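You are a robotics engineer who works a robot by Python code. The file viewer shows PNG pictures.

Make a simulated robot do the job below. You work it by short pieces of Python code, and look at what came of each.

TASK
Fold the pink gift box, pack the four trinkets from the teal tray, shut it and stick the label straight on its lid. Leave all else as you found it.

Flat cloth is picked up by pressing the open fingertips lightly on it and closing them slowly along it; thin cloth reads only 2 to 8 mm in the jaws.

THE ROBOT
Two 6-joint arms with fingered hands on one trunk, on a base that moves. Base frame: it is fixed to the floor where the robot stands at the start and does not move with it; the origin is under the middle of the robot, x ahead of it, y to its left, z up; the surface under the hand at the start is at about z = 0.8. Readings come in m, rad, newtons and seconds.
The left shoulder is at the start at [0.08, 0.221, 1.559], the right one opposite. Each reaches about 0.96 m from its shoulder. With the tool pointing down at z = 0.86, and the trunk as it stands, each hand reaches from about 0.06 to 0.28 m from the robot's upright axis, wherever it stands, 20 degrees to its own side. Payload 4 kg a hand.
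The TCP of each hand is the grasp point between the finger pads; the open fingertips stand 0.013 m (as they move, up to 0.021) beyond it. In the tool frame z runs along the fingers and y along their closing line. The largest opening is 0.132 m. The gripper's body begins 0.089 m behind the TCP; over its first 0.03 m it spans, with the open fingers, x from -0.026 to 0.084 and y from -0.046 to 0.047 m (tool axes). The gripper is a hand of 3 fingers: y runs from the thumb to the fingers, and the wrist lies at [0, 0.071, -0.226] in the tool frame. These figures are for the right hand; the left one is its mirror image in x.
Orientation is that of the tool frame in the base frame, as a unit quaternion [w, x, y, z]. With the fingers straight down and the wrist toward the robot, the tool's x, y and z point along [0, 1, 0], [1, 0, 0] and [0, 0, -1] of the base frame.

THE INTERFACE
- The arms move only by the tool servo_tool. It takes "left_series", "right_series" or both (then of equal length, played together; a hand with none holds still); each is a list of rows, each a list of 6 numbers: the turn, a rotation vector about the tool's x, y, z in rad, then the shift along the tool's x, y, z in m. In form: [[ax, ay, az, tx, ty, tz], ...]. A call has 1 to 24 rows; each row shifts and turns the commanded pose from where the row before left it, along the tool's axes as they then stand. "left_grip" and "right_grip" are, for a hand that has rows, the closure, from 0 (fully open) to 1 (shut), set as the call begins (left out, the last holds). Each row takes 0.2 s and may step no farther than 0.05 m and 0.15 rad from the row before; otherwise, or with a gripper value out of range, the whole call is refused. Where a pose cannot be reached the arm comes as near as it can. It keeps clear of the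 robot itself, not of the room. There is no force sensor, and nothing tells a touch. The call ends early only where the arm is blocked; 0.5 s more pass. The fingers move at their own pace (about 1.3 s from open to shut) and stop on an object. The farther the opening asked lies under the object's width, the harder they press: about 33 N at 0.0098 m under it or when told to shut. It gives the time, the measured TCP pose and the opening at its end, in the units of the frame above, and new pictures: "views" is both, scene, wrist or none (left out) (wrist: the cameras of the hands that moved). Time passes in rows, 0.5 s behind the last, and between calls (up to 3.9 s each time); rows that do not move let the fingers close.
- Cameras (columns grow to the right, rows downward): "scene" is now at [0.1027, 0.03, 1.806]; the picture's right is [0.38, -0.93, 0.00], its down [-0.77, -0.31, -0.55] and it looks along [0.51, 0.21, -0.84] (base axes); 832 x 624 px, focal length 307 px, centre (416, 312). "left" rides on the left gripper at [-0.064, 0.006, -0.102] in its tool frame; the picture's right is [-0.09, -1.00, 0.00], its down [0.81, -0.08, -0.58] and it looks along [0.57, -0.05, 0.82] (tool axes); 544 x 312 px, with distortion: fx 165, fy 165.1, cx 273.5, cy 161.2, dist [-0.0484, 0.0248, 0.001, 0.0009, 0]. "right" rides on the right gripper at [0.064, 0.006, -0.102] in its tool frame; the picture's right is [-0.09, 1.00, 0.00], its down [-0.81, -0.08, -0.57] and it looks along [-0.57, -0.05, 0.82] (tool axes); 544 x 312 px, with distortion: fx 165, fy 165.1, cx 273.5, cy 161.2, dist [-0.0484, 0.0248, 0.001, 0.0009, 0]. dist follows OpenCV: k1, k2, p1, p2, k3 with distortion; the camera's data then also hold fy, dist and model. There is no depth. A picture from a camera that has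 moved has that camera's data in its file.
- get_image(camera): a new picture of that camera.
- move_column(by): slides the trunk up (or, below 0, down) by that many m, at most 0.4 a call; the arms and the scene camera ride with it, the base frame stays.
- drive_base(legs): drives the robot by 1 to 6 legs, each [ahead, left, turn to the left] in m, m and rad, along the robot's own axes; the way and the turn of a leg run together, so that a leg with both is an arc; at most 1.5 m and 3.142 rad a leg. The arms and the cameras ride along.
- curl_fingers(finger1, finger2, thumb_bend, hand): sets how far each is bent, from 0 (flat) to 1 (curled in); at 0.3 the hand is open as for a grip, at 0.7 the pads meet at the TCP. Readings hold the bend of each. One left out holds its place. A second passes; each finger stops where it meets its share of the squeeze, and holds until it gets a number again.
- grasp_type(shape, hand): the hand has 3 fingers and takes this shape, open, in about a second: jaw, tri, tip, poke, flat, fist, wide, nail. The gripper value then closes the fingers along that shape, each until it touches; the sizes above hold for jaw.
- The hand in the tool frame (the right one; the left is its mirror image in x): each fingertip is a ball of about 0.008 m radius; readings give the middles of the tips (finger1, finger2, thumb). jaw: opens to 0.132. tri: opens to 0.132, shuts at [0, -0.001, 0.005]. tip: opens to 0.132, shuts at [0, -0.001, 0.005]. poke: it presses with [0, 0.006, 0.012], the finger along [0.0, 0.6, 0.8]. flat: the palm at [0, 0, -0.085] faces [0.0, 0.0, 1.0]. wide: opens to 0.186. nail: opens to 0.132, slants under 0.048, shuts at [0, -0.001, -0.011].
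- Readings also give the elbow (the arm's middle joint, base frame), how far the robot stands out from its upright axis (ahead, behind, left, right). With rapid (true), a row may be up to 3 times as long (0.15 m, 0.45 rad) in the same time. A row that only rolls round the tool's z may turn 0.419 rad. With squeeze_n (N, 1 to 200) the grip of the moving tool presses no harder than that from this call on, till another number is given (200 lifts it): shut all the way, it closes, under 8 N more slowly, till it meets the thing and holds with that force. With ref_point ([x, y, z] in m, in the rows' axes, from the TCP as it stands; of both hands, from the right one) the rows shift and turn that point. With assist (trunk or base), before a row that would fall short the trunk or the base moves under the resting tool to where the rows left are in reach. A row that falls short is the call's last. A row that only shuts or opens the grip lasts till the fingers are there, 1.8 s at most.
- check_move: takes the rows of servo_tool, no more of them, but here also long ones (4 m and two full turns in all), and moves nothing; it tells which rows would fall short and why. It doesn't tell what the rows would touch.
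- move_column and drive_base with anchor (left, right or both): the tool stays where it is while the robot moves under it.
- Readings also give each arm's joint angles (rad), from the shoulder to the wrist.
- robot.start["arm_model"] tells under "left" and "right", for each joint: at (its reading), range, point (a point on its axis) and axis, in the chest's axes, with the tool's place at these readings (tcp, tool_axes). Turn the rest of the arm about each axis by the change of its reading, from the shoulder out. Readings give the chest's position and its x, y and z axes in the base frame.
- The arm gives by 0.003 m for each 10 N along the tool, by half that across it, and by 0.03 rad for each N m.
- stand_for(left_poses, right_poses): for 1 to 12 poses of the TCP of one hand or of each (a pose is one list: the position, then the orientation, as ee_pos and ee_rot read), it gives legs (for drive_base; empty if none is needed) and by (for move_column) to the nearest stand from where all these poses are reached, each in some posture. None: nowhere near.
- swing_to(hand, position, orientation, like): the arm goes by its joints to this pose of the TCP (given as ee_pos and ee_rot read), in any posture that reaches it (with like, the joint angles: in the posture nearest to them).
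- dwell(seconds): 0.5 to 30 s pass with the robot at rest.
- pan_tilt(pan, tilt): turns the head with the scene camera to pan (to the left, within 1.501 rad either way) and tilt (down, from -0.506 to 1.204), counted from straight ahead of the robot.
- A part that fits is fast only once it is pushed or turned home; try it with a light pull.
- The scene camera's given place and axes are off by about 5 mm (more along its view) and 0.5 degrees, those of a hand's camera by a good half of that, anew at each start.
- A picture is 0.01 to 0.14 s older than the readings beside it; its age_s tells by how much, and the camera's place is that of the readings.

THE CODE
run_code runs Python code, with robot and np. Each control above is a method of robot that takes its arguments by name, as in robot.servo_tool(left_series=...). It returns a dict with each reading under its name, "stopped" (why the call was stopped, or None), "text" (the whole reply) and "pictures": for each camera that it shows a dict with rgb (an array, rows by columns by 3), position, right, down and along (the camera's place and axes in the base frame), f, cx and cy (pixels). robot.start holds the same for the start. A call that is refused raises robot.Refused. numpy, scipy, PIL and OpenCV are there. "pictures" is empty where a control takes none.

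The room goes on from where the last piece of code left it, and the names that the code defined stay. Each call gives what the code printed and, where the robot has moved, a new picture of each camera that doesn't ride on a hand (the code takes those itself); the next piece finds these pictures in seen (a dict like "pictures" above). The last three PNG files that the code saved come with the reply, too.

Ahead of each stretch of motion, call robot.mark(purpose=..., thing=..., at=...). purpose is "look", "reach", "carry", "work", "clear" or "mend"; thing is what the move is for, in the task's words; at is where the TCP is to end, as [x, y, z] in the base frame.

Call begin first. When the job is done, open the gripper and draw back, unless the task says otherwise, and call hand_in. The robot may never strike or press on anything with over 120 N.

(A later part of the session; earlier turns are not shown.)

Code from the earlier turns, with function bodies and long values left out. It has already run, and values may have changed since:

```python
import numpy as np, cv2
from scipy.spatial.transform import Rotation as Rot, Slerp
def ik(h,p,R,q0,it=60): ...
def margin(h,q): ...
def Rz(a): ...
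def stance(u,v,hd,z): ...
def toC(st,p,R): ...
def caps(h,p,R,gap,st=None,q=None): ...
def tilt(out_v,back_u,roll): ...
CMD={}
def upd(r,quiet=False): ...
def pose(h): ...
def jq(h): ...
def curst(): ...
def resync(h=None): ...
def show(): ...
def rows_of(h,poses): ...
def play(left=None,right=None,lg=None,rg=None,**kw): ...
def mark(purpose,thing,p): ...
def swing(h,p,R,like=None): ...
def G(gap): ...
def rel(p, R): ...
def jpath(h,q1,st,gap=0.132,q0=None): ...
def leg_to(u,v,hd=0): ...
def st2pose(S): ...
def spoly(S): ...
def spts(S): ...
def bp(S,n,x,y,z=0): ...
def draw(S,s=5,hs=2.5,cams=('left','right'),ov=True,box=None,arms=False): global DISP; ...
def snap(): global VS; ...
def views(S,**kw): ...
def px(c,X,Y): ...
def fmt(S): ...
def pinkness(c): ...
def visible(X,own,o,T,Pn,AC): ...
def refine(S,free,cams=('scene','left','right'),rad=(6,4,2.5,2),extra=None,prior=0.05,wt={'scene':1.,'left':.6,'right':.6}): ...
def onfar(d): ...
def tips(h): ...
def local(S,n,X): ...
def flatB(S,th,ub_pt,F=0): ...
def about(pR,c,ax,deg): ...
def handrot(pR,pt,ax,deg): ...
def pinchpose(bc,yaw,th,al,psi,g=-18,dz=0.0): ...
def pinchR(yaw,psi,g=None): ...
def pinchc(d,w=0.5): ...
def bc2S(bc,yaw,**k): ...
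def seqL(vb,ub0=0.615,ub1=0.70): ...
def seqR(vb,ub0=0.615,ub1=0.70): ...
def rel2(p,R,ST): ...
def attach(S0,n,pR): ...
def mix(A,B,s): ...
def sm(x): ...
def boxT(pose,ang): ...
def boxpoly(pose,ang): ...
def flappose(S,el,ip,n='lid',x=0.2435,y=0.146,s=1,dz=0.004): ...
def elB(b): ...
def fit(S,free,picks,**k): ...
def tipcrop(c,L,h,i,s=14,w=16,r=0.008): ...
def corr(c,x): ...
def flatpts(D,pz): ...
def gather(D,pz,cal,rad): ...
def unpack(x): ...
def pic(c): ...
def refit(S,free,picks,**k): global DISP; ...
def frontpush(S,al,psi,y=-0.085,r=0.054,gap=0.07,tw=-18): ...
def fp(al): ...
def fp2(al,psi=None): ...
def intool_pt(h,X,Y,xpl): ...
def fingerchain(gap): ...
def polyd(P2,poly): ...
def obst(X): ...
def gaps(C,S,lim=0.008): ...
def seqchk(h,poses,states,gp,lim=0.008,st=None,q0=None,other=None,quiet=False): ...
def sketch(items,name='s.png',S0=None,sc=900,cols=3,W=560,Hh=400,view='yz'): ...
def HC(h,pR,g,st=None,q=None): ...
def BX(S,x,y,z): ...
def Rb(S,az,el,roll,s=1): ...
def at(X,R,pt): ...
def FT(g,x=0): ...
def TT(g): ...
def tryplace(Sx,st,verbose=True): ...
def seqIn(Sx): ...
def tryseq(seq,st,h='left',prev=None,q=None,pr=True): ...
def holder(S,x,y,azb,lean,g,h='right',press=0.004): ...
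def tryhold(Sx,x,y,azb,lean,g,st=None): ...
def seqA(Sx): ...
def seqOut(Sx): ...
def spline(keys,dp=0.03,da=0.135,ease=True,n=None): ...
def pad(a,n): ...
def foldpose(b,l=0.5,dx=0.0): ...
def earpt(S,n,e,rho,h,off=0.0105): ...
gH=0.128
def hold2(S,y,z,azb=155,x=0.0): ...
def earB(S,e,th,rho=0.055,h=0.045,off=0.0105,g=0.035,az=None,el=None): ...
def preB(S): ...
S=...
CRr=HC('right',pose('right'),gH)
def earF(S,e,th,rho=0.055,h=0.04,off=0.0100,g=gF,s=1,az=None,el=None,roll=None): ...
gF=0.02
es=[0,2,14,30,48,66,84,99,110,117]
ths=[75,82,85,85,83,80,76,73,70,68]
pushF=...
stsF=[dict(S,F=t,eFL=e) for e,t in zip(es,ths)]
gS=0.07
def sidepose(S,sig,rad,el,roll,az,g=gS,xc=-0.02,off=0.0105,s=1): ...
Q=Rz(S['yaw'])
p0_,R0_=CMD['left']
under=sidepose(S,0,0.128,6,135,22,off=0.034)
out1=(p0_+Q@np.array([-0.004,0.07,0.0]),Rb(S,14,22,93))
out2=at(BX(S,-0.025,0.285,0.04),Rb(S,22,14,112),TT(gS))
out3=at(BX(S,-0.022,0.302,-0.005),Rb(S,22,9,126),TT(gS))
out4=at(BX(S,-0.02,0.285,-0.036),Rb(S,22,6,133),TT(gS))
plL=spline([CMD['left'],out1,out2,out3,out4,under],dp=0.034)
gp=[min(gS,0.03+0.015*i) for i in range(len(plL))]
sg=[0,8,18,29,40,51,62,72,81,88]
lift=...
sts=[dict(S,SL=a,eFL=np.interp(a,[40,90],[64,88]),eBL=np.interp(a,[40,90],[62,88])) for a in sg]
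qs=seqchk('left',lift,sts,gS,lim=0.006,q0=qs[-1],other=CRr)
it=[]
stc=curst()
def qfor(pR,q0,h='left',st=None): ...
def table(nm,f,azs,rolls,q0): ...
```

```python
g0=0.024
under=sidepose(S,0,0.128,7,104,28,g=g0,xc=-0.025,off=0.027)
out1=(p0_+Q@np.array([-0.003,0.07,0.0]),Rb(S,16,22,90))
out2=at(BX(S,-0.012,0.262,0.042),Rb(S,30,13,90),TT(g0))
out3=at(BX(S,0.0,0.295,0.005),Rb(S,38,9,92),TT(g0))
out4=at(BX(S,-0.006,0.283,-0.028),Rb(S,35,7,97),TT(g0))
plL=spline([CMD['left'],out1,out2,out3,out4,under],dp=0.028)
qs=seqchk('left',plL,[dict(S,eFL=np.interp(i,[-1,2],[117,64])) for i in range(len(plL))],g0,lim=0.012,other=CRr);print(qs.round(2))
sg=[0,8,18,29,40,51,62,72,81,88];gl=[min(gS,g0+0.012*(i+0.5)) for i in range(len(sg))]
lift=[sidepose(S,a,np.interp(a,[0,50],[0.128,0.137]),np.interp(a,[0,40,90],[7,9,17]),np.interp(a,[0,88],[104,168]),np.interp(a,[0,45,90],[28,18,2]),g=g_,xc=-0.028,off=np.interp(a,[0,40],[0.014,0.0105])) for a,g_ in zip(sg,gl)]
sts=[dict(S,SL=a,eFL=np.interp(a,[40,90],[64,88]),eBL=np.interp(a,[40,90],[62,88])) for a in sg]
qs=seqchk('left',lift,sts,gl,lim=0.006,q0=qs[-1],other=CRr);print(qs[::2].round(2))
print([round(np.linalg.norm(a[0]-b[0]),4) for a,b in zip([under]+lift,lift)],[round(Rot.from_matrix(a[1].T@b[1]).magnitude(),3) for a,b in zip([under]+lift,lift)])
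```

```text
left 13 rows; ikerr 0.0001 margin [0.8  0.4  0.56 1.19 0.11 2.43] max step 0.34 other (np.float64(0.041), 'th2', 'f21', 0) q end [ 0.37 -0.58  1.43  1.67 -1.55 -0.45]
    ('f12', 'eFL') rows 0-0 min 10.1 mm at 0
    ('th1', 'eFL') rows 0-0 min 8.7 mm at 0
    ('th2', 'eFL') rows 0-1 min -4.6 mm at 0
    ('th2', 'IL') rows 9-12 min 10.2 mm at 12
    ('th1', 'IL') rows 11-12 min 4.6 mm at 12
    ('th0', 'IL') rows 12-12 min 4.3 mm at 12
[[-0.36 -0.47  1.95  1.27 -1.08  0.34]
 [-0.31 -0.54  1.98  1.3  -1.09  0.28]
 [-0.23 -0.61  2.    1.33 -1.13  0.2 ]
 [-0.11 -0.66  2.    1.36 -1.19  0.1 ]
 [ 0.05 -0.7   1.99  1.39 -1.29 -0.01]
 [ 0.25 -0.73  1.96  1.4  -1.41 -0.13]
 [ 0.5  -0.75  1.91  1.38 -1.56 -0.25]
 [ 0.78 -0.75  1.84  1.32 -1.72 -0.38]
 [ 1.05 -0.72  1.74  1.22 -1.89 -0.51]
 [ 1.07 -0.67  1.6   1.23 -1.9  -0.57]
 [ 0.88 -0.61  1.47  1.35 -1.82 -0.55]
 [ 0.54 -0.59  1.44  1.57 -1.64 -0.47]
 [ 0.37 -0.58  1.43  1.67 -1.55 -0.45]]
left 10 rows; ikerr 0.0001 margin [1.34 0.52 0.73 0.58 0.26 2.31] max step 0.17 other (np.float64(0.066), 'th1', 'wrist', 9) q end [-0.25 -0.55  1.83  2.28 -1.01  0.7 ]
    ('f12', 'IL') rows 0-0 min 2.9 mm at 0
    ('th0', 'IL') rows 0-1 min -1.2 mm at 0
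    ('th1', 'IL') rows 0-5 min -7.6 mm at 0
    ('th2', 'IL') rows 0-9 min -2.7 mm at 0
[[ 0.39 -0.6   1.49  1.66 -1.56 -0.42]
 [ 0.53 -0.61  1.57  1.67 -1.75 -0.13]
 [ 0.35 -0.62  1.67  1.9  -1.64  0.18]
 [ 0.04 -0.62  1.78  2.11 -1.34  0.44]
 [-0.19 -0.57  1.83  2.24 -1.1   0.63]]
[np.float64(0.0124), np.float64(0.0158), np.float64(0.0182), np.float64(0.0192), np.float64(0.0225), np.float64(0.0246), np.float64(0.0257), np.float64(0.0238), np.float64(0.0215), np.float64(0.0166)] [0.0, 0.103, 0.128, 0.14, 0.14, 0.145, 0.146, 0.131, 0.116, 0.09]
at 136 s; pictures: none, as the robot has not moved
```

```python
under=sidepose(S,0,0.128,7,104,27,g=g0,xc=-0.022,off=0.031)
out2=at(BX(S,-0.008,0.258,0.042),Rb(S,26,13,90),TT(g0))
out3=at(BX(S,0.004,0.293,0.005),Rb(S,34,9,92),TT(g0))
out4=at(BX(S,-0.002,0.281,-0.03),Rb(S,33,7,97),TT(g0))
plL=spline([CMD['left'],out1,out2,out3,out4,under],dp=0.028)
def liftpose(a,g_): return sidepose(S,a,np.interp(a,[0,50],[0.128,0.137]),np.interp(a,[0,40,90],[7,9,17]),np.interp(a,[0,88],[104,168]),np.interp(a,[0,45,90],[27,18,2]),g=g_,xc=np.interp(a,[0,40],[-0.022,-0.028]),off=np.interp(a,[0,40],[0.02,0.0115]))
sg=[0,6,14,23,32,38]
lift=[liftpose(a,g0) for a in sg]
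allp=plL+lift
sts=[dict(S,eFL=np.interp(i,[-1,2],[117,64])) for i in range(len(plL))]+[dict(S,SL=a) for a in sg]
qs=seqchk('left',allp,sts,g0,lim=0.006,other=CRr)
r_=robot.check_move(left_series=rows_of('left',allp));print(r_['text'][:600])
```

```text
left 19 rows; ikerr 0.0001 margin [0.89 0.45 0.56 0.92 0.12 2.46] max step 0.29 other (np.float64(0.041), 'th2', 'f21', 0) q end [ 0.24 -0.67  1.73  1.94 -1.54  0.14]
    ('th2', 'eFL') rows 0-0 min -4.8 mm at 0
    ('th0', 'IL') rows 13-14 min 0.2 mm at 13
    ('th1', 'IL') rows 13-18 min -1.9 mm at 13
    ('th2', 'IL') rows 13-18 min 1.1 mm at 16
left hand would fall short: row 6, 7, 8, 9 (row 6: the arm would meet the robot's body; short by 0.012 m and 0.035 rad; the last pose is in reach with the trunk moved by 0.1 m; with assist the robot looks for a place from which the rows are in reach)
left fingertips at the last pose, as now bent (base frame): [[0.61, 0.374, 0.859], [0.596, 0.366, 0.842], [0.584, 0.35, 0.875]]
at 136 s; pictures: scene
```

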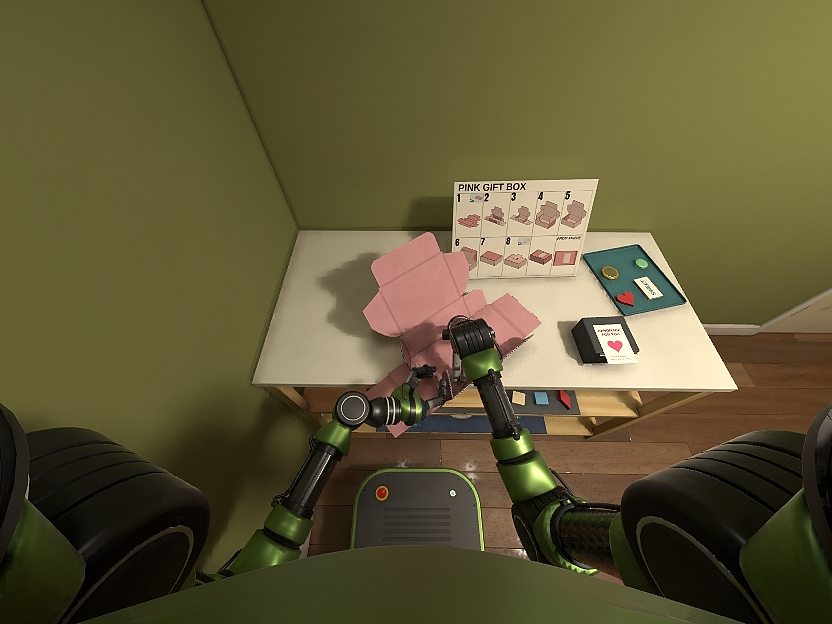

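```python
def cm(h,poses,pr=True):
    r_=robot.check_move(**{h+'_series':rows_of(h,poses)});t=r_['text'].split('\n')[0]
    if pr: print('   CM:',t[:260])
    return 'fall short' not in t
def mkunder(xo,azo,elo,xu,azu,elu):
    under=sidepose(S,0,0.135,elu,100,azu,g=g0,xc=xu,off=0.033)
    out1=(p0_+Q@np.array([0.0,0.07,0.0]),Rb(S,14,23,90))
    out2=at(BX(S,xo-0.012,0.258,0.04),Rb(S,azo-4,elo+2,90),TT(g0))
    out3=at(BX(S,xo,0.291,0.004),Rb(S,azo,elo,91),TT(g0))
    out4=at(BX(S,(xo+xu)/2,0.282,-0.03),Rb(S,(azo+azu)/2,elu,95),TT(g0))
    plL=spline([CMD['left'],out1,out2,out3,out4,under],dp=0.028)
    sg=[0,6,14,23,32,38]
    lift=[sidepose(S,a,0.135,np.interp(a,[0,40,90],[elu,10,17]),np.interp(a,[0,88],[100,168]),np.interp(a,[0,45,90],[azu,16,2]),g=g0,xc=np.interp(a,[0,45],[xu,-0.02]),off=np.interp(a,[0,40],[0.02,0.0115])) for a in sg]
    sts=[dict(S,eFL=np.interp(i,[-1,2],[117,64])) for i in range(len(plL))]+[dict(S,SL=a) for a in sg]
    return plL+lift,sts
for prm in [(0.02,30,14,0.005,24,12),(0.02,26,20,0.005,22,16),(0.03,32,12,0.015,26,10),(0.03,30,18,0.015,24,14)]:
    allp,sts=mkunder(*prm);print(prm);qs=seqchk('left',allp,sts,g0,lim=0.004);cm('left',allp)
```

```text
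(0.02, 30, 14, 0.005, 24, 12)
left 18 rows; ikerr 0.0001 margin [1.01 0.48 0.56 1.02 0.16 2.58] max step 0.20 other (9,) q end [ 0.34 -0.63  1.74  1.84 -1.64  0.21]
    ('th2', 'eFL') rows 0-0 min -3.7 mm at 0
    ('th1', 'IL') rows 12-17 min -1.9 mm at 12
    ('th2', 'IL') rows 12-17 min 0.8 mm at 15
   CM: left hand would fall short: row 6, 7, 8, 9 (row 6: the arm would meet the robot's body; short by 0.019 m and 0.052 rad; the last pose is in reach with the trunk moved by 0.15 m; with assist the robot looks for a place from which the rows are in reach)
(0.02, 26, 20, 0.005, 22, 16)
left 18 rows; ikerr 0.0000 margin [1.08 0.51 0.55 1.03 0.16 2.67] max step 0.18 other (9,) q end [ 0.35 -0.63  1.75  1.83 -1.64  0.21]
    ('th2', 'eFL') rows 0-0 min -3.8 mm at 0
    ('f12', 'IL') rows 12-12 min 3.5 mm at 12
    ('th1', 'IL') rows 12-17 min -3.9 mm at 12
    ('th2', 'IL') rows 12-17 min 0.2 mm at 14
   CM: left hand would fall short: row 6, 7, 8, 9 (row 6: the arm would meet the robot's body; short by 0.019 m and 0.035 rad; the last pose is in reach with the trunk moved by 0.15 m; with assist the robot looks for a place from which the rows are in reach)
(0.03, 32, 12, 0.015, 26, 10)
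left 18 rows; ikerr 0.0001 margin [1.01 0.49 0.56 1.02 0.19 2.55] max step 0.19 other (9,) q end [ 0.34 -0.63  1.74  1.84 -1.63  0.2 ]
    ('th2', 'eFL') rows 0-0 min -3.5 mm at 0
    ('th1', 'IL') rows 12-17 min -1.0 mm at 12
    ('th2', 'IL') rows 12-17 min 1.1 mm at 15
   CM: left hand would fall short: row 6, 7, 8, 9 (row 6: the arm would meet the robot's body; short by 0.021 m and 0.052 rad; the last pose is in reach with the trunk moved by 0.15 m; with assist the robot looks for a place from which the rows are in reach)
(0.03, 30, 18, 0.015, 24, 14)
left 18 rows; ikerr 0.0000 margin [1.07 0.5  0.56 1.03 0.2  2.65] max step 0.17 other (9,) q end [ 0.35 -0.63  1.74  1.84 -1.64  0.21]
    ('th2', 'eFL') rows 0-0 min -3.6 mm at 0
    ('th1', 'IL') rows 12-17 min -3.1 mm at 12
    ('th2', 'IL') rows 12-17 min 0.5 mm at 15
   CM: left hand would fall short: row 6, 7, 8, 9, 10 (row 6: the arm would meet the robot's body; short by 0.02 m and 0.035 rad; the last pose is in reach with the trunk moved by 0.15 m; with assist the robot looks for a place from which the rows are in reach)
at 136 s; pictures: scene
```

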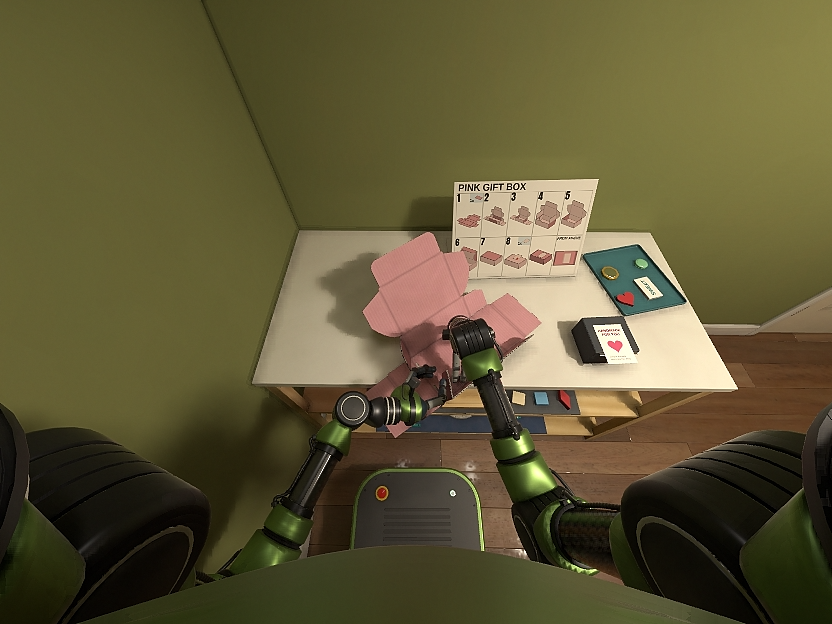

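```python
allp,sts=mkunder(0.015,30,12,0.0,24,10)
def elb(h,poses,st,q0):
    o=[];q=np.array(q0,float)
    for P_ in poses:
        q,e=ik(h,*toC(st,*P_),q);C={c[0]:c for c in caps(h,*P_,0.03,st,q)};o.append((st[1].T@(C['elbow'][1]-st[0]),q,e))
    return o
for i,(e_,q,e) in enumerate(elb('left',allp,curst(),jq('left'))): print(i+1,e_.round(3),q.round(2))
cm('left',allp)
for hd,du,dv in [(15,0,0),(20,0,0),(20,0.02,0),(0,-0.07,0)]:
    st=stance(0.171+du,0.429+dv,hd if False else np.radians(hd),1.37)
    o=elb('left',[CMD['left']]+allp,st,jq('left'));print(hd,du,dv,'heading',np.degrees(np.arctan2(st[1][1,0],st[1][0,0])).round(1),'elbow worst',min([x[0] for x in o],key=lambda e_:np.hypot(e_[0],e_[1])).round(3),'margin',np.min([margin('left',x[1]) for x in o],axis=0).round(2))
    o=elb('right',[CMD['right']],st,jq('right'));print('    right',o[0][1].round(2),o[0][0].round(3))
```

```text
1 [-0.052  0.266 -0.351] [-0.35 -0.47  1.95  1.26 -1.1   0.34]
2 [-0.076  0.263 -0.342] [-0.28 -0.54  1.99  1.28 -1.15  0.29]
3 [-0.099  0.25  -0.332] [-0.18 -0.59  2.01  1.3  -1.22  0.21]
4 [-0.115  0.224 -0.325] [-0.03 -0.63  2.    1.33 -1.31  0.11]
5 [-0.121  0.19  -0.32 ] [ 0.15 -0.66  1.97  1.35 -1.41 -0.01]
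6 [-0.115  0.15  -0.317] [ 0.34 -0.67  1.93  1.36 -1.53 -0.12]
7 [-0.098  0.11  -0.316] [ 0.56 -0.68  1.89  1.34 -1.66 -0.23]
8 [-0.07   0.08  -0.319] [ 0.76 -0.66  1.82  1.28 -1.79 -0.32]
9 [-0.043  0.074 -0.327] [ 0.88 -0.62  1.71  1.23 -1.87 -0.41]
10 [-0.034  0.092 -0.337] [ 0.85 -0.56  1.56  1.25 -1.86 -0.47]
11 [-0.044  0.122 -0.343] [ 0.68 -0.52  1.48  1.37 -1.78 -0.42]
12 [-0.053  0.139 -0.345] [ 0.56 -0.52  1.46  1.45 -1.7  -0.39]
13 [-0.06   0.134 -0.341] [ 0.56 -0.54  1.52  1.45 -1.71 -0.35]
14 [-0.062  0.129 -0.339] [ 0.57 -0.55  1.56  1.48 -1.76 -0.26]
15 [-0.069  0.126 -0.335] [ 0.57 -0.57  1.61  1.55 -1.79 -0.14]
16 [-0.08   0.13  -0.331] [ 0.52 -0.6   1.66  1.65 -1.77  0.  ]
17 [-0.094  0.142 -0.327] [ 0.43 -0.62  1.71  1.76 -1.71  0.13]
18 [-0.104  0.155 -0.325] [ 0.34 -0.63  1.74  1.84 -1.64  0.2 ]
   CM: left hand would fall short: row 6, 7, 8, 9 (row 6: the arm would meet the robot's body; short by 0.019 m and 0.052 rad; the last pose is in reach with the trunk moved by 0.15 m; with assist the robot looks for a place from which the rows are in reach)
15 0 0 heading 0.3 elbow worst [-0.033  0.063 -0.325] margin [0.91 0.46 0.55 1.04 0.08 2.5 ]
    right [-0.33 -0.13  1.92 -0.2  -1.13 -2.84] [ 0.068 -0.226 -0.377]
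20 0 0 heading 0.3 elbow worst [-0.034  0.064 -0.325] margin [0.92 0.46 0.55 1.04 0.08 2.5 ]
    right [-0.33 -0.13  1.93 -0.19 -1.13 -2.84] [ 0.067 -0.226 -0.377]
20 0.02 0 heading 0.3 elbow worst [-0.004  0.039 -0.321] margin [ 0.72  0.42  0.53  1.08 -0.07  2.41]
    right [-0.35 -0.18  1.97 -0.21 -1.13 -2.82] [ 0.049 -0.233 -0.376]
0 -0.07 0 heading 0.0 elbow worst [-0.052  0.138 -0.345] margin [1.31 0.61 0.65 0.97 0.39 2.62]
    right [-0.28  0.05  1.73 -0.16 -1.11 -2.9 ] [ 0.132 -0.207 -0.372]
at 136 s; pictures: scene
```

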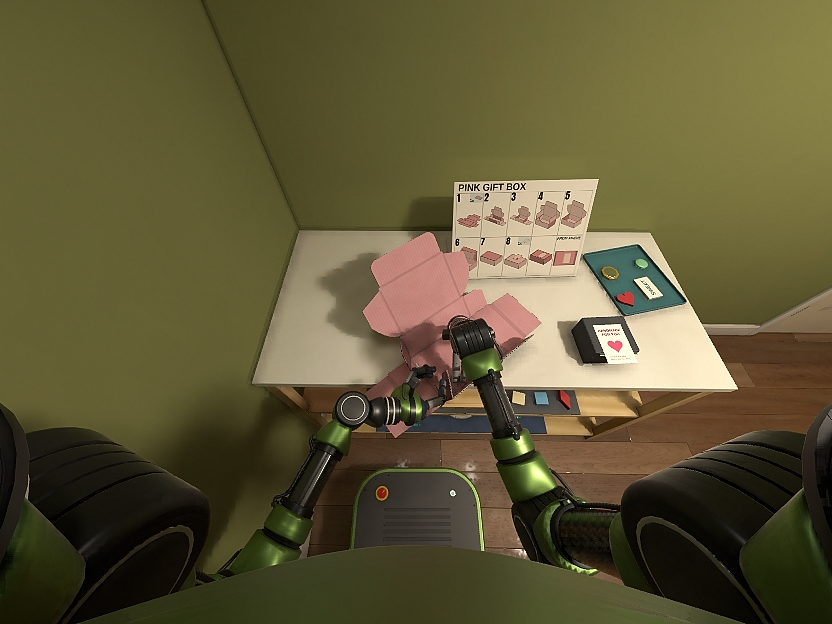

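```python
def thook(S,th,y=-0.06,azb=135,g=0.05,depth=0.025,lean=(0,0)):
    X=bp(dict(S,B=th),'T',0.3724-depth,y,-0.0105);a=np.radians(azb)
    R=Rz(S['yaw'])@tilt(lean[0],lean[1],azb);return at(X,R,TT(g))
for hd,du,dv in [(0,0,0),(12,0,0),(18,0,0),(18,-0.02,0),(24,0,0)]:
    st=stance(0.171+du,0.429+dv,hd,1.37)
    o=elb('left',[CMD['left']]+allp,st,jq('left'));print(hd,du,dv,'elbow m %.3f'%min(x[0][0]+x[0][1] for x in o),'margin',np.min([margin('left',x[1]) for x in o],axis=0).round(2))
    o=elb('right',[CMD['right']],st,jq('right'));print('    right',o[0][1].round(2),o[0][0].round(3))
    o=elb('right',[thook(S,48,lean=(0,-15)),thook(S,88)],st,[0,0.8,1.4,0,-1.4,-2.6]);print('    hook',[(x[1].round(2).tolist(),round(x[2],3)) for x in o])
    o=elb('left',[at(BX(S,-0.028,0.081,0.128),Rb(S,-3,35,172),TT(gS)),at(BX(S,-0.028,0.06,0.088),Rb(S,-5,53,172),TT(gS)),at(BX(S,-0.028,0.1,0.035),Rb(S,0,88,180),TT(0.01))],st,[-0.4,-0.5,1.9,1.7,-0.8,1.3]);print('    roll',[(x[1].round(2).tolist(),round(x[2],3)) for x in o])
```

```text
0 0 0 elbow m 0.001 margin [0.89 0.46 0.55 1.04 0.07 2.5 ]
    right [-0.34 -0.12  1.92 -0.2  -1.13 -2.84] [ 0.069 -0.225 -0.377]
    hook [([-0.39, 0.49, 1.61, -0.29, -1.25, -2.58], np.float64(0.0)), ([-0.32, 0.43, 2.1, -0.3, -1.87, -2.87], np.float64(0.0))]
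    roll [([-0.36, -0.48, 2.01, 1.74, -0.72, 1.3], np.float64(0.0)), ([-0.44, -0.37, 2.05, 1.1, -0.74, 1.92], np.float64(0.0)), ([-0.67, -0.15, 2.03, 0.18, -1.18, 2.89], np.float64(0.0))]
12 0 0 elbow m 0.072 margin [1.3  0.55 0.62 0.94 0.39 2.61]
    right [-0.11 -0.25  2.04 -0.18 -1.11 -2.87] [ 0.019 -0.229 -0.373]
    hook [([-0.17, 0.38, 1.8, -0.28, -1.32, -2.61], np.float64(0.0)), ([-0.09, 0.34, 2.26, -0.3, -1.93, -2.91], np.float64(0.0))]
    roll [([-0.55, -0.35, 1.93, 1.69, -0.73, 1.37], np.float64(0.0)), ([-0.61, -0.24, 1.94, 1.09, -0.78, 1.93], np.float64(0.0)), ([-0.83, -0.03, 1.91, 0.22, -1.18, 2.83], np.float64(0.0))]
18 0 0 elbow m 0.118 margin [1.22 0.6  0.65 0.93 0.48 2.6 ]
    right [ 0.03 -0.32  2.09 -0.16 -1.1  -2.89] [-0.005 -0.22  -0.368]
    hook [([-0.05, 0.32, 1.88, -0.27, -1.35, -2.63], np.float64(0.0)), ([0.04, 0.3, 2.33, -0.28, -1.96, -2.93], np.float64(0.0))]
    roll [([-0.63, -0.29, 1.88, 1.67, -0.75, 1.4], np.float64(0.0)), ([-0.7, -0.17, 1.89, 1.1, -0.81, 1.93], np.float64(0.0)), ([-0.9, 0.03, 1.85, 0.24, -1.18, 2.8], np.float64(0.0))]
18 -0.02 0 elbow m 0.142 margin [1.24 0.64 0.68 0.92 0.52 2.6 ]
    right [ 0.05 -0.27  2.05 -0.15 -1.1  -2.92] [ 0.014 -0.22  -0.372]
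    hook [([-0.04, 0.36, 1.82, -0.26, -1.32, -2.64], np.float64(0.0)), ([0.05, 0.33, 2.27, -0.27, -1.93, -2.93], np.float64(0.0))]
    roll [([-0.61, -0.23, 1.83, 1.66, -0.77, 1.42], np.float64(0.0)), ([-0.67, -0.12, 1.84, 1.11, -0.83, 1.92], np.float64(0.0)), ([-0.87, 0.07, 1.8, 0.26, -1.18, 2.77], np.float64(0.0))]
24 0 0 elbow m 0.161 margin [1.14 0.65 0.69 0.92 0.52 2.6 ]
    right [ 0.18 -0.38  2.14 -0.13 -1.07 -2.94] [-0.026 -0.204 -0.363]
    hook [([0.07, 0.27, 1.96, -0.25, -1.37, -2.65], np.float64(0.0)), ([0.18, 0.26, 2.4, -0.27, -1.98, -2.95], np.float64(0.0))]
    roll [([-0.71, -0.22, 1.83, 1.66, -0.78, 1.42], np.float64(0.0)), ([-0.77, -0.11, 1.83, 1.11, -0.83, 1.91], np.float64(0.0)), ([-0.97, 0.08, 1.79, 0.27, -1.18, 2.76], np.float64(0.0))]
at 136 s; pictures: none, as the robot has not moved
```

```python
mark('reach','left side wall of the gift box',CMD['left'][0])
r=robot.drive_base(legs=[[0,0,0.23]],anchor='both');upd(r);print(r['stopped']);show()
print(curst()[0],np.degrees(np.arctan2(curst()[1][1,0],curst()[1][0,0])))
print([local(S,'base',t).round(4).tolist() for t in tips('right')])
snap();views(dict(S,eFL=118,F=75),s=4)
```

```text
None
left p [0.5534 0.3845 0.8592] err mm [-2.5  1.2  0.3] deg [ 0.  -0.2 -0. ] gap 0.0205 q [-0.59 -0.3   1.84  1.23 -1.12  0.39]
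right p [0.64   0.3257 0.8142] err mm [0.4 3.4 5.1] deg [0.4 0.3 0.2] gap 0.1291 q [-0.06 -0.25  2.06 -0.16 -1.13 -2.88]
[0.168  0.4301 1.3701] 13.652514647194375
[[-0.0611, 0.0407, 0.0055], [-0.0473, 0.0609, 0.0059], [0.067, -0.0286, 0.0074]]
at 139 s; pictures: scene, a.png, b.png
```

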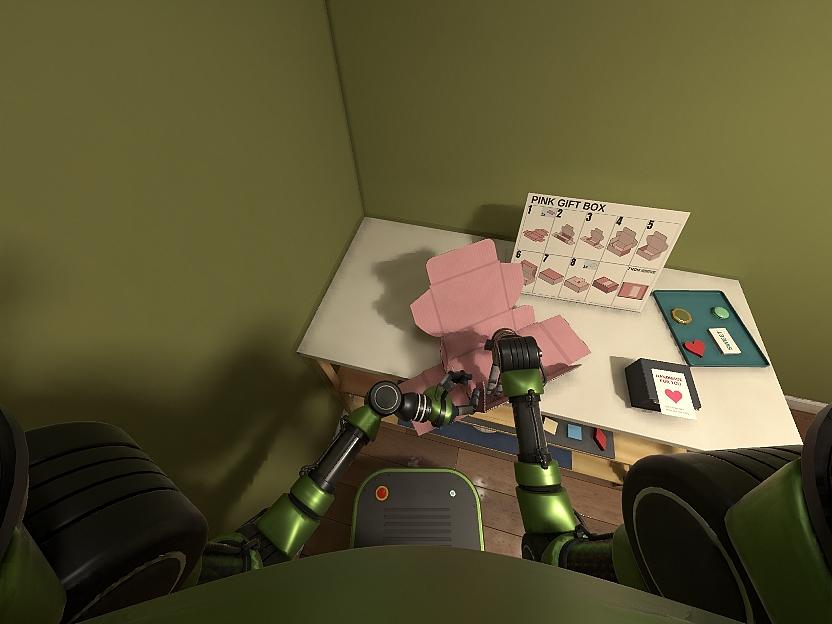

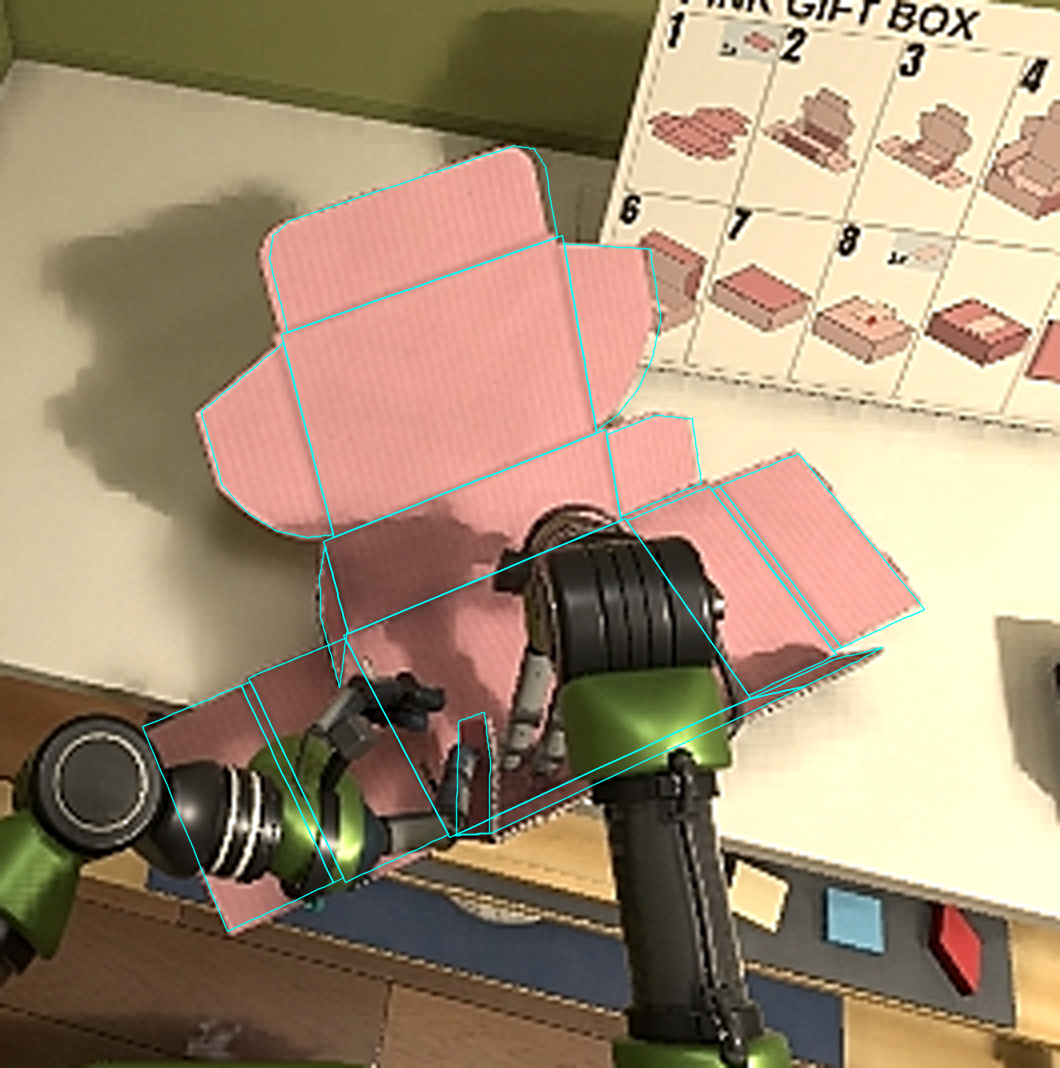

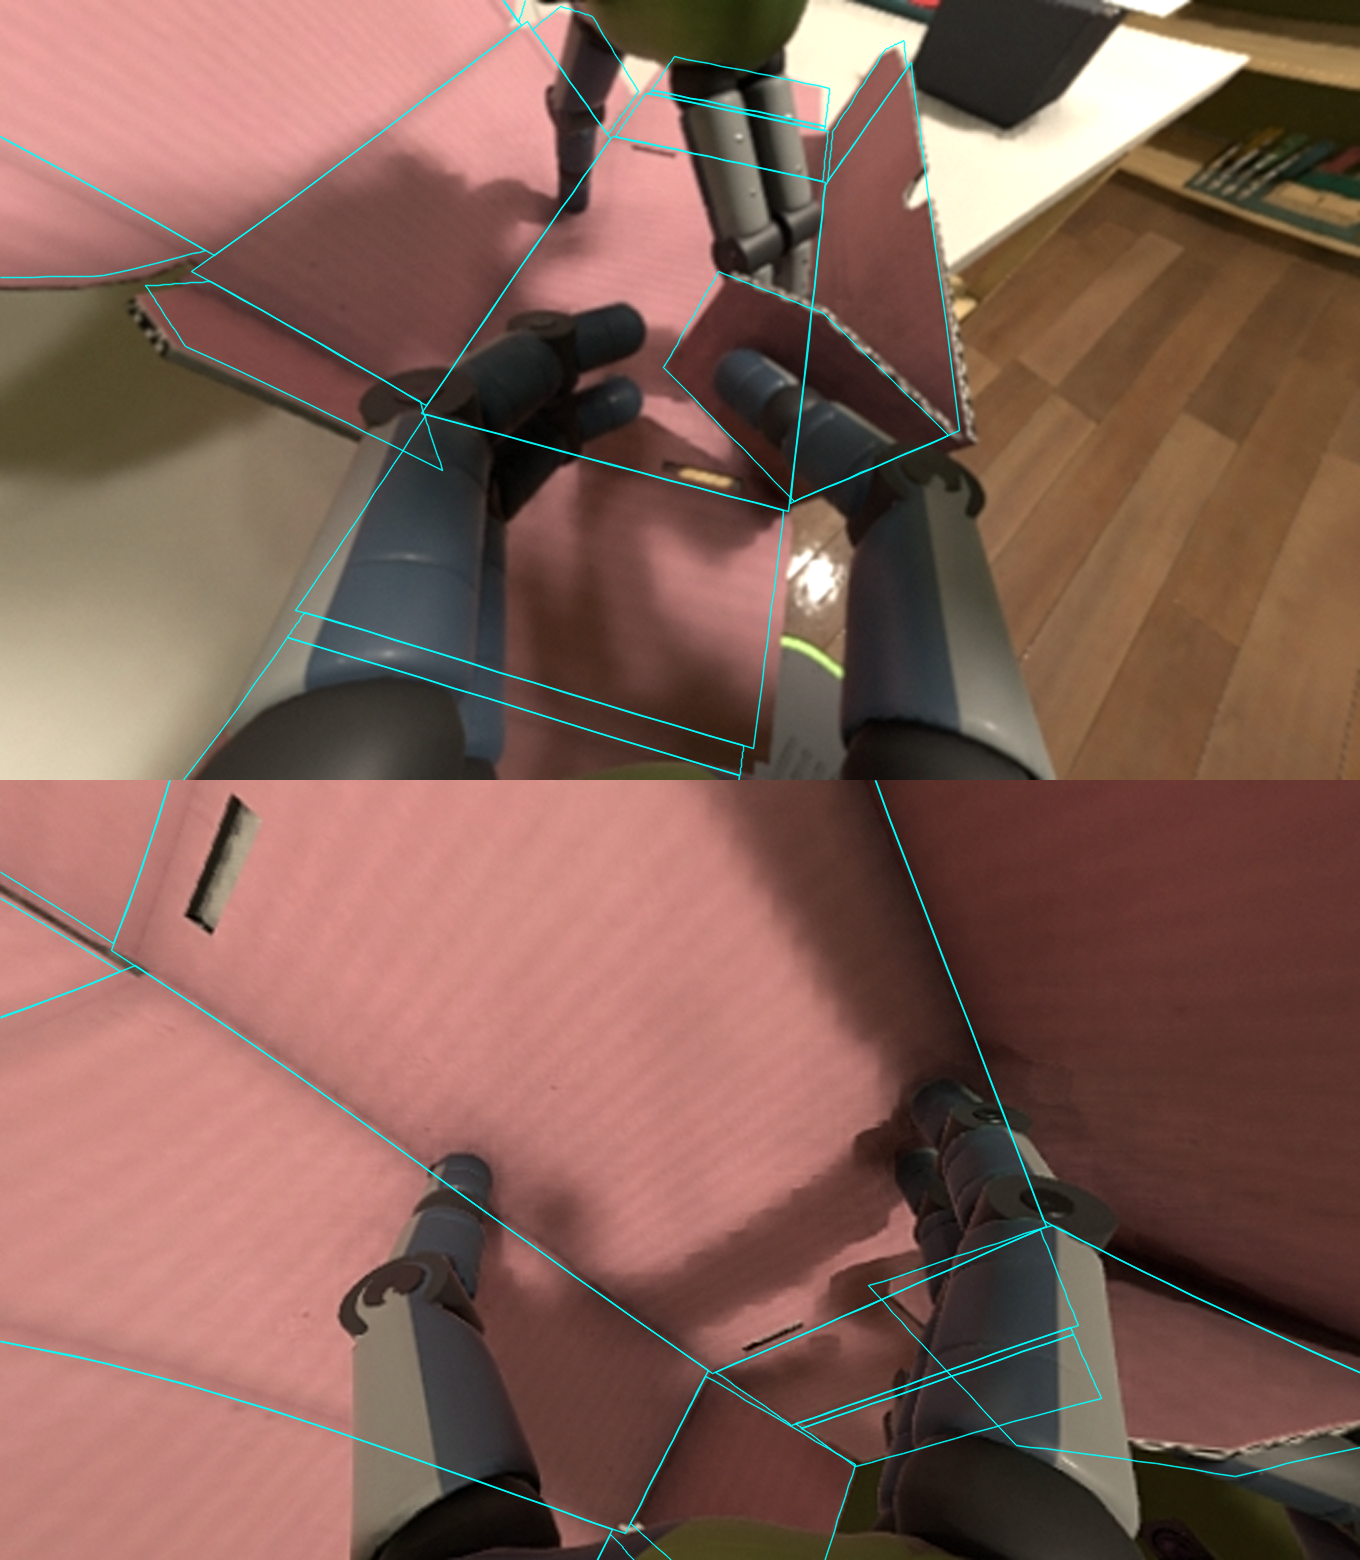

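```python
S.update(v=S['v']+0.001,B=48.5)
stc=curst();CRr=HC('right',pose('right'),gH);p0_,R0_=CMD['left']
allp,sts=mkunder(0.0,26,11,-0.016,23,9)
qs=seqchk('left',allp,sts,g0,lim=0.004,other=CRr)
if cm('left',allp):
    pH=(CMD['right'][0]+[0,0,-0.001],CMD['right'][1])
    mark('work','left side wall of the gift box',allp[-1][0])
    play(left=allp,right=[pH]*len(allp),lg=G(g0))
    snap();views(dict(S,SL=38),s=4)
```

```text
left 18 rows; ikerr 0.0000 margin [1.32 0.59 0.64 0.94 0.37 2.6 ] max step 0.14 other (np.float64(0.039), 'th2', 'f21', 0) q end [-0.08 -0.52  1.69  1.92 -1.46  0.21]
    ('th2', 'eFL') rows 0-0 min -4.8 mm at 0
    ('th1', 'IL') rows 12-17 min -0.1 mm at 15
    ('th2', 'IL') rows 12-17 min 1.2 mm at 17
   CM: left hand would fall short: row 8, 9 (row 8: the arm would meet the robot's body; short by 0.003 m and 0.0 rad; another posture of the arm reaches the last pose; with assist the robot looks for a place from which the rows are in reach)
at 139 s; pictures: scene
```

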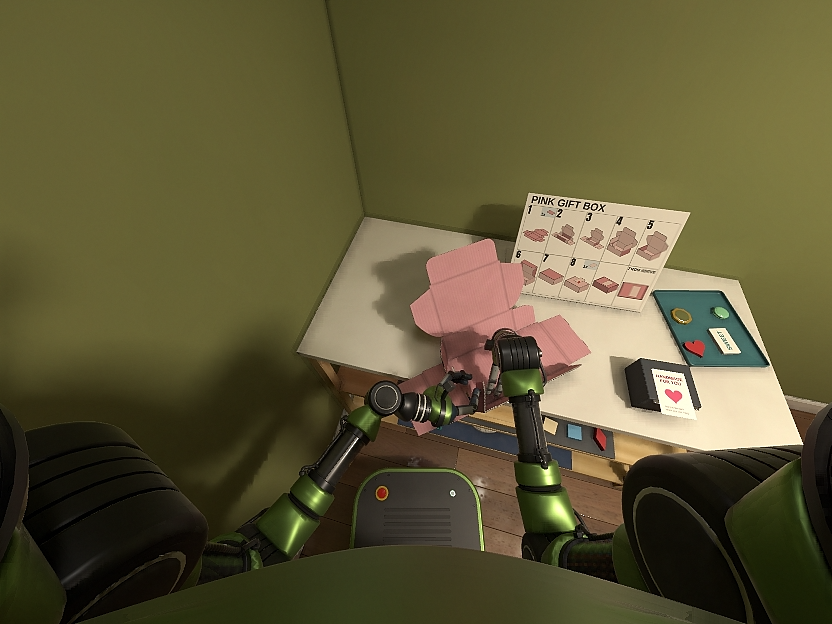

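```python
for prm in [(0.005,17,11,-0.012,17,9),(0.01,10,11,-0.01,12,9)]:
    allp,sts=mkunder(*prm)
    qs=seqchk('left',allp,sts,g0,lim=0.004,other=CRr)
    if cm('left',allp):
        pH=(CMD['right'][0]+[0,0,-0.001],CMD['right'][1])
        mark('work','left side wall of the gift box',allp[-1][0])
        play(left=allp,right=[pH]*len(allp),lg=G(g0))
        snap();views(dict(S,SL=38),s=4);break
```

```text
left 18 rows; ikerr 0.0000 margin [1.32 0.64 0.64 0.95 0.2  2.62] max step 0.15 other (np.float64(0.039), 'th2', 'f21', 0) q end [-0.07 -0.51  1.69  1.91 -1.48  0.22]
    ('th2', 'eFL') rows 0-0 min -5.0 mm at 0
    ('th1', 'IL') rows 12-17 min 0.2 mm at 16
    ('th2', 'IL') rows 12-17 min 1.2 mm at 17
   CM: left hand would fall short: row 9 (row 9: the arm would meet the robot's body; short by 0.025 m and 0.035 rad; another posture of the arm reaches the last pose; with assist the robot looks for a place from which the rows are in reach)
left 18 rows; ikerr 0.0000 margin [1.31 0.65 0.64 0.96 0.09 2.62] max step 0.19 other (np.float64(0.039), 'th2', 'f21', 0) q end [-0.06 -0.5   1.68  1.9  -1.5   0.23]
    ('th2', 'eFL') rows 0-0 min -5.0 mm at 0
    ('f12', 'IL') rows 12-12 min 3.9 mm at 12
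    ('th1', 'IL') rows 12-17 min 0.4 mm at 16
    ('th2', 'IL') rows 12-17 min 1.2 mm at 17
   CM: every row is in reach
left p [0.4897 0.5051 0.8635] err mm [-2.4 -0.  -0.8] deg [ 0.1  0.1 -0.3] gap 0.0237 q [-0.06 -0.52  1.69  1.9  -1.5   0.23]
right p [0.6412 0.3241 0.8142] err mm [1.7 1.8 6.1] deg [0.4 0.3 0.2] gap 0.1276 q [-0.06 -0.25  2.06 -0.16 -1.13 -2.88]
at 143 s; pictures: scene, a.png, b.png
```

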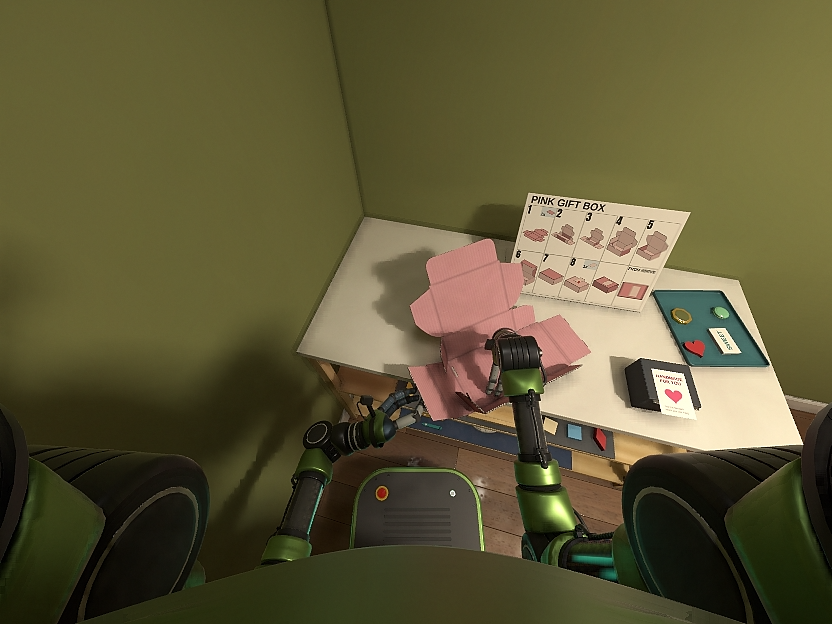

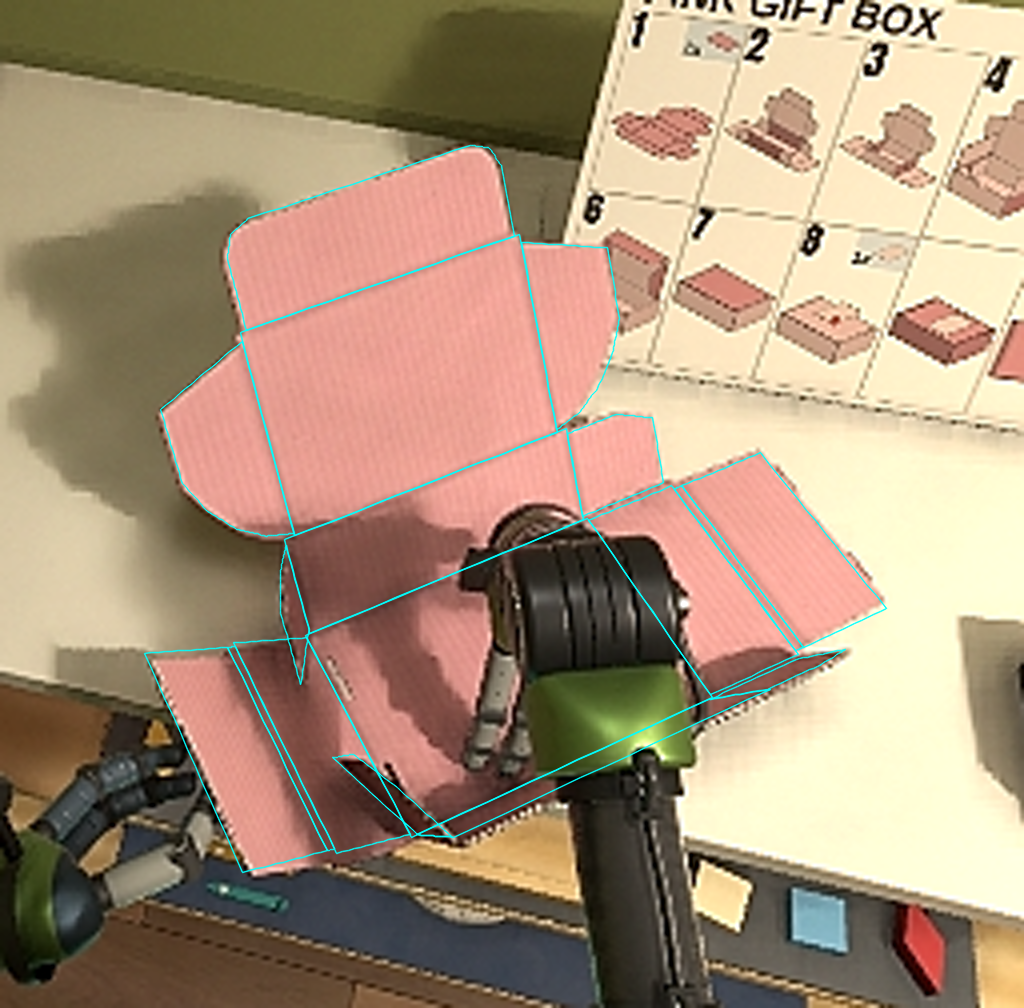

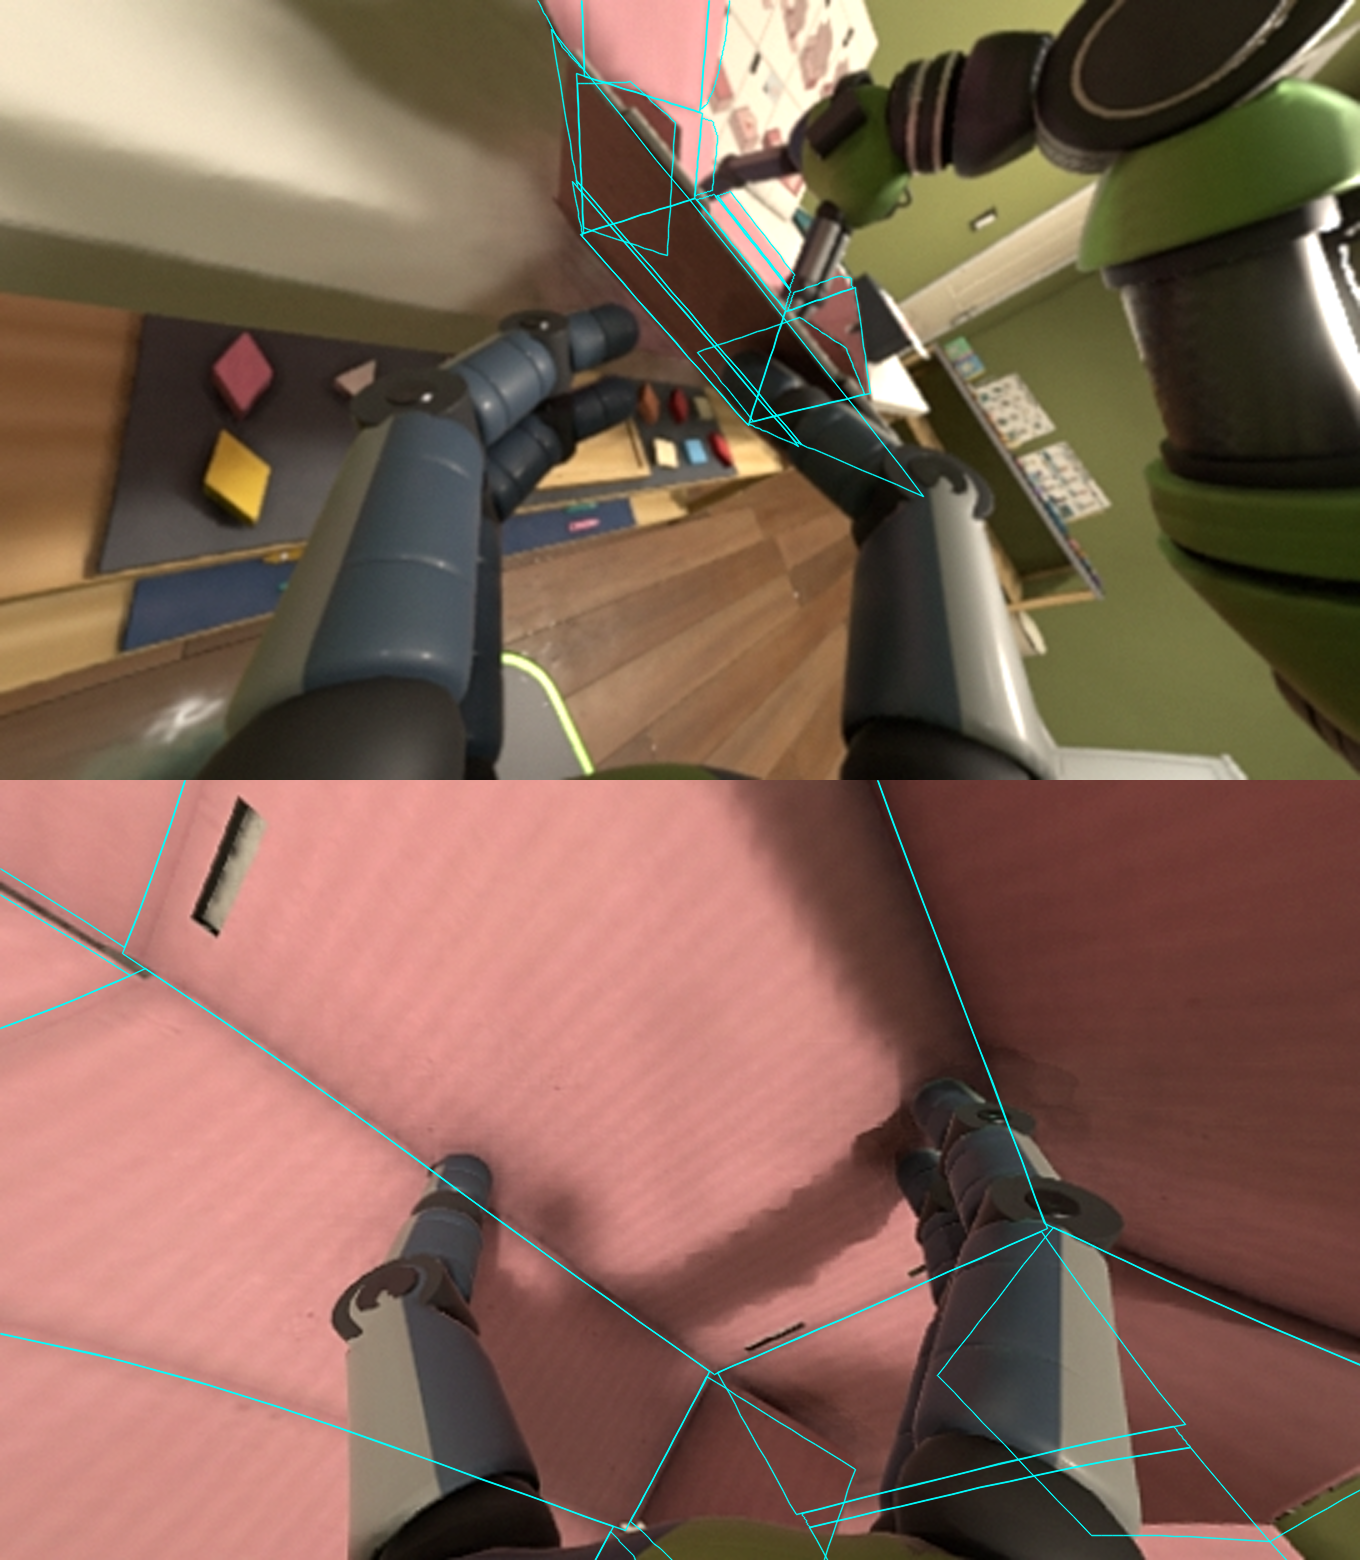

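```python
def liftpose(a,g_): return sidepose(S,a,np.interp(a,[38,60],[0.135,0.137]),np.interp(a,[40,90],[10,17]),np.interp(a,[0,88],[100,168]),np.interp(a,[45,90],[15,2]),g=g_,xc=np.interp(a,[40,80],[-0.02,-0.026]),off=0.011)
sg=[43,51,60,69,77,84,88];gl=[0.03,0.045,0.06,gS,gS,gS,gS]
lift=[liftpose(a,g_) for a,g_ in zip(sg,gl)]
sts=[dict(S,SL=a,eFL=np.interp(a,[40,90],[64,88]),eBL=np.interp(a,[40,90],[62,88])) for a in sg]
qs=seqchk('left',lift,sts,gl,lim=0.006,other=CRr)
print([round(np.linalg.norm(a[0]-b[0]),4) for a,b in zip([CMD['left']]+lift,lift)],[round(Rot.from_matrix(a[1].T@b[1]).magnitude(),3) for a,b in zip([CMD['left']]+lift,lift)])
if cm('left',lift):
    mark('work','left side wall of the gift box',lift[-1][0])
    play(left=lift,lg=G(gS))
    snap();views(dict(sts[-1],B=42,F=68),s=4)
```

```text
left 7 rows; ikerr 0.0000 margin [1.41 0.64 0.81 0.63 0.55 2.23] max step 0.11 other (np.float64(0.067), 'th1', 'wrist', 6) q end [-0.45 -0.41  1.76  2.23 -1.    0.77]
    ('th1', 'IL') rows 0-1 min 1.1 mm at 0
    ('th2', 'IL') rows 0-6 min -0.6 mm at 6
[np.float64(0.0099), np.float64(0.0128), np.float64(0.0157), np.float64(0.0183), np.float64(0.0193), np.float64(0.0168), np.float64(0.0095)] [0.067, 0.108, 0.122, 0.121, 0.107, 0.093, 0.053]
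   CM: every row is in reach
left p [0.5341 0.4247 0.8984] err mm [-2.8  0.6 -1.1] deg [ 0.1 -0.2 -0.1] gap 0.0693 q [-0.47 -0.42  1.76  2.24 -1.    0.75]
right p [0.6413 0.3241 0.8145] err mm [1.8 1.8 6.4] deg [0.4 0.1 0.2] gap 0.1282 q [-0.06 -0.25  2.06 -0.16 -1.13 -2.88]
at 146 s; pictures: scene, a.png, b.png
```

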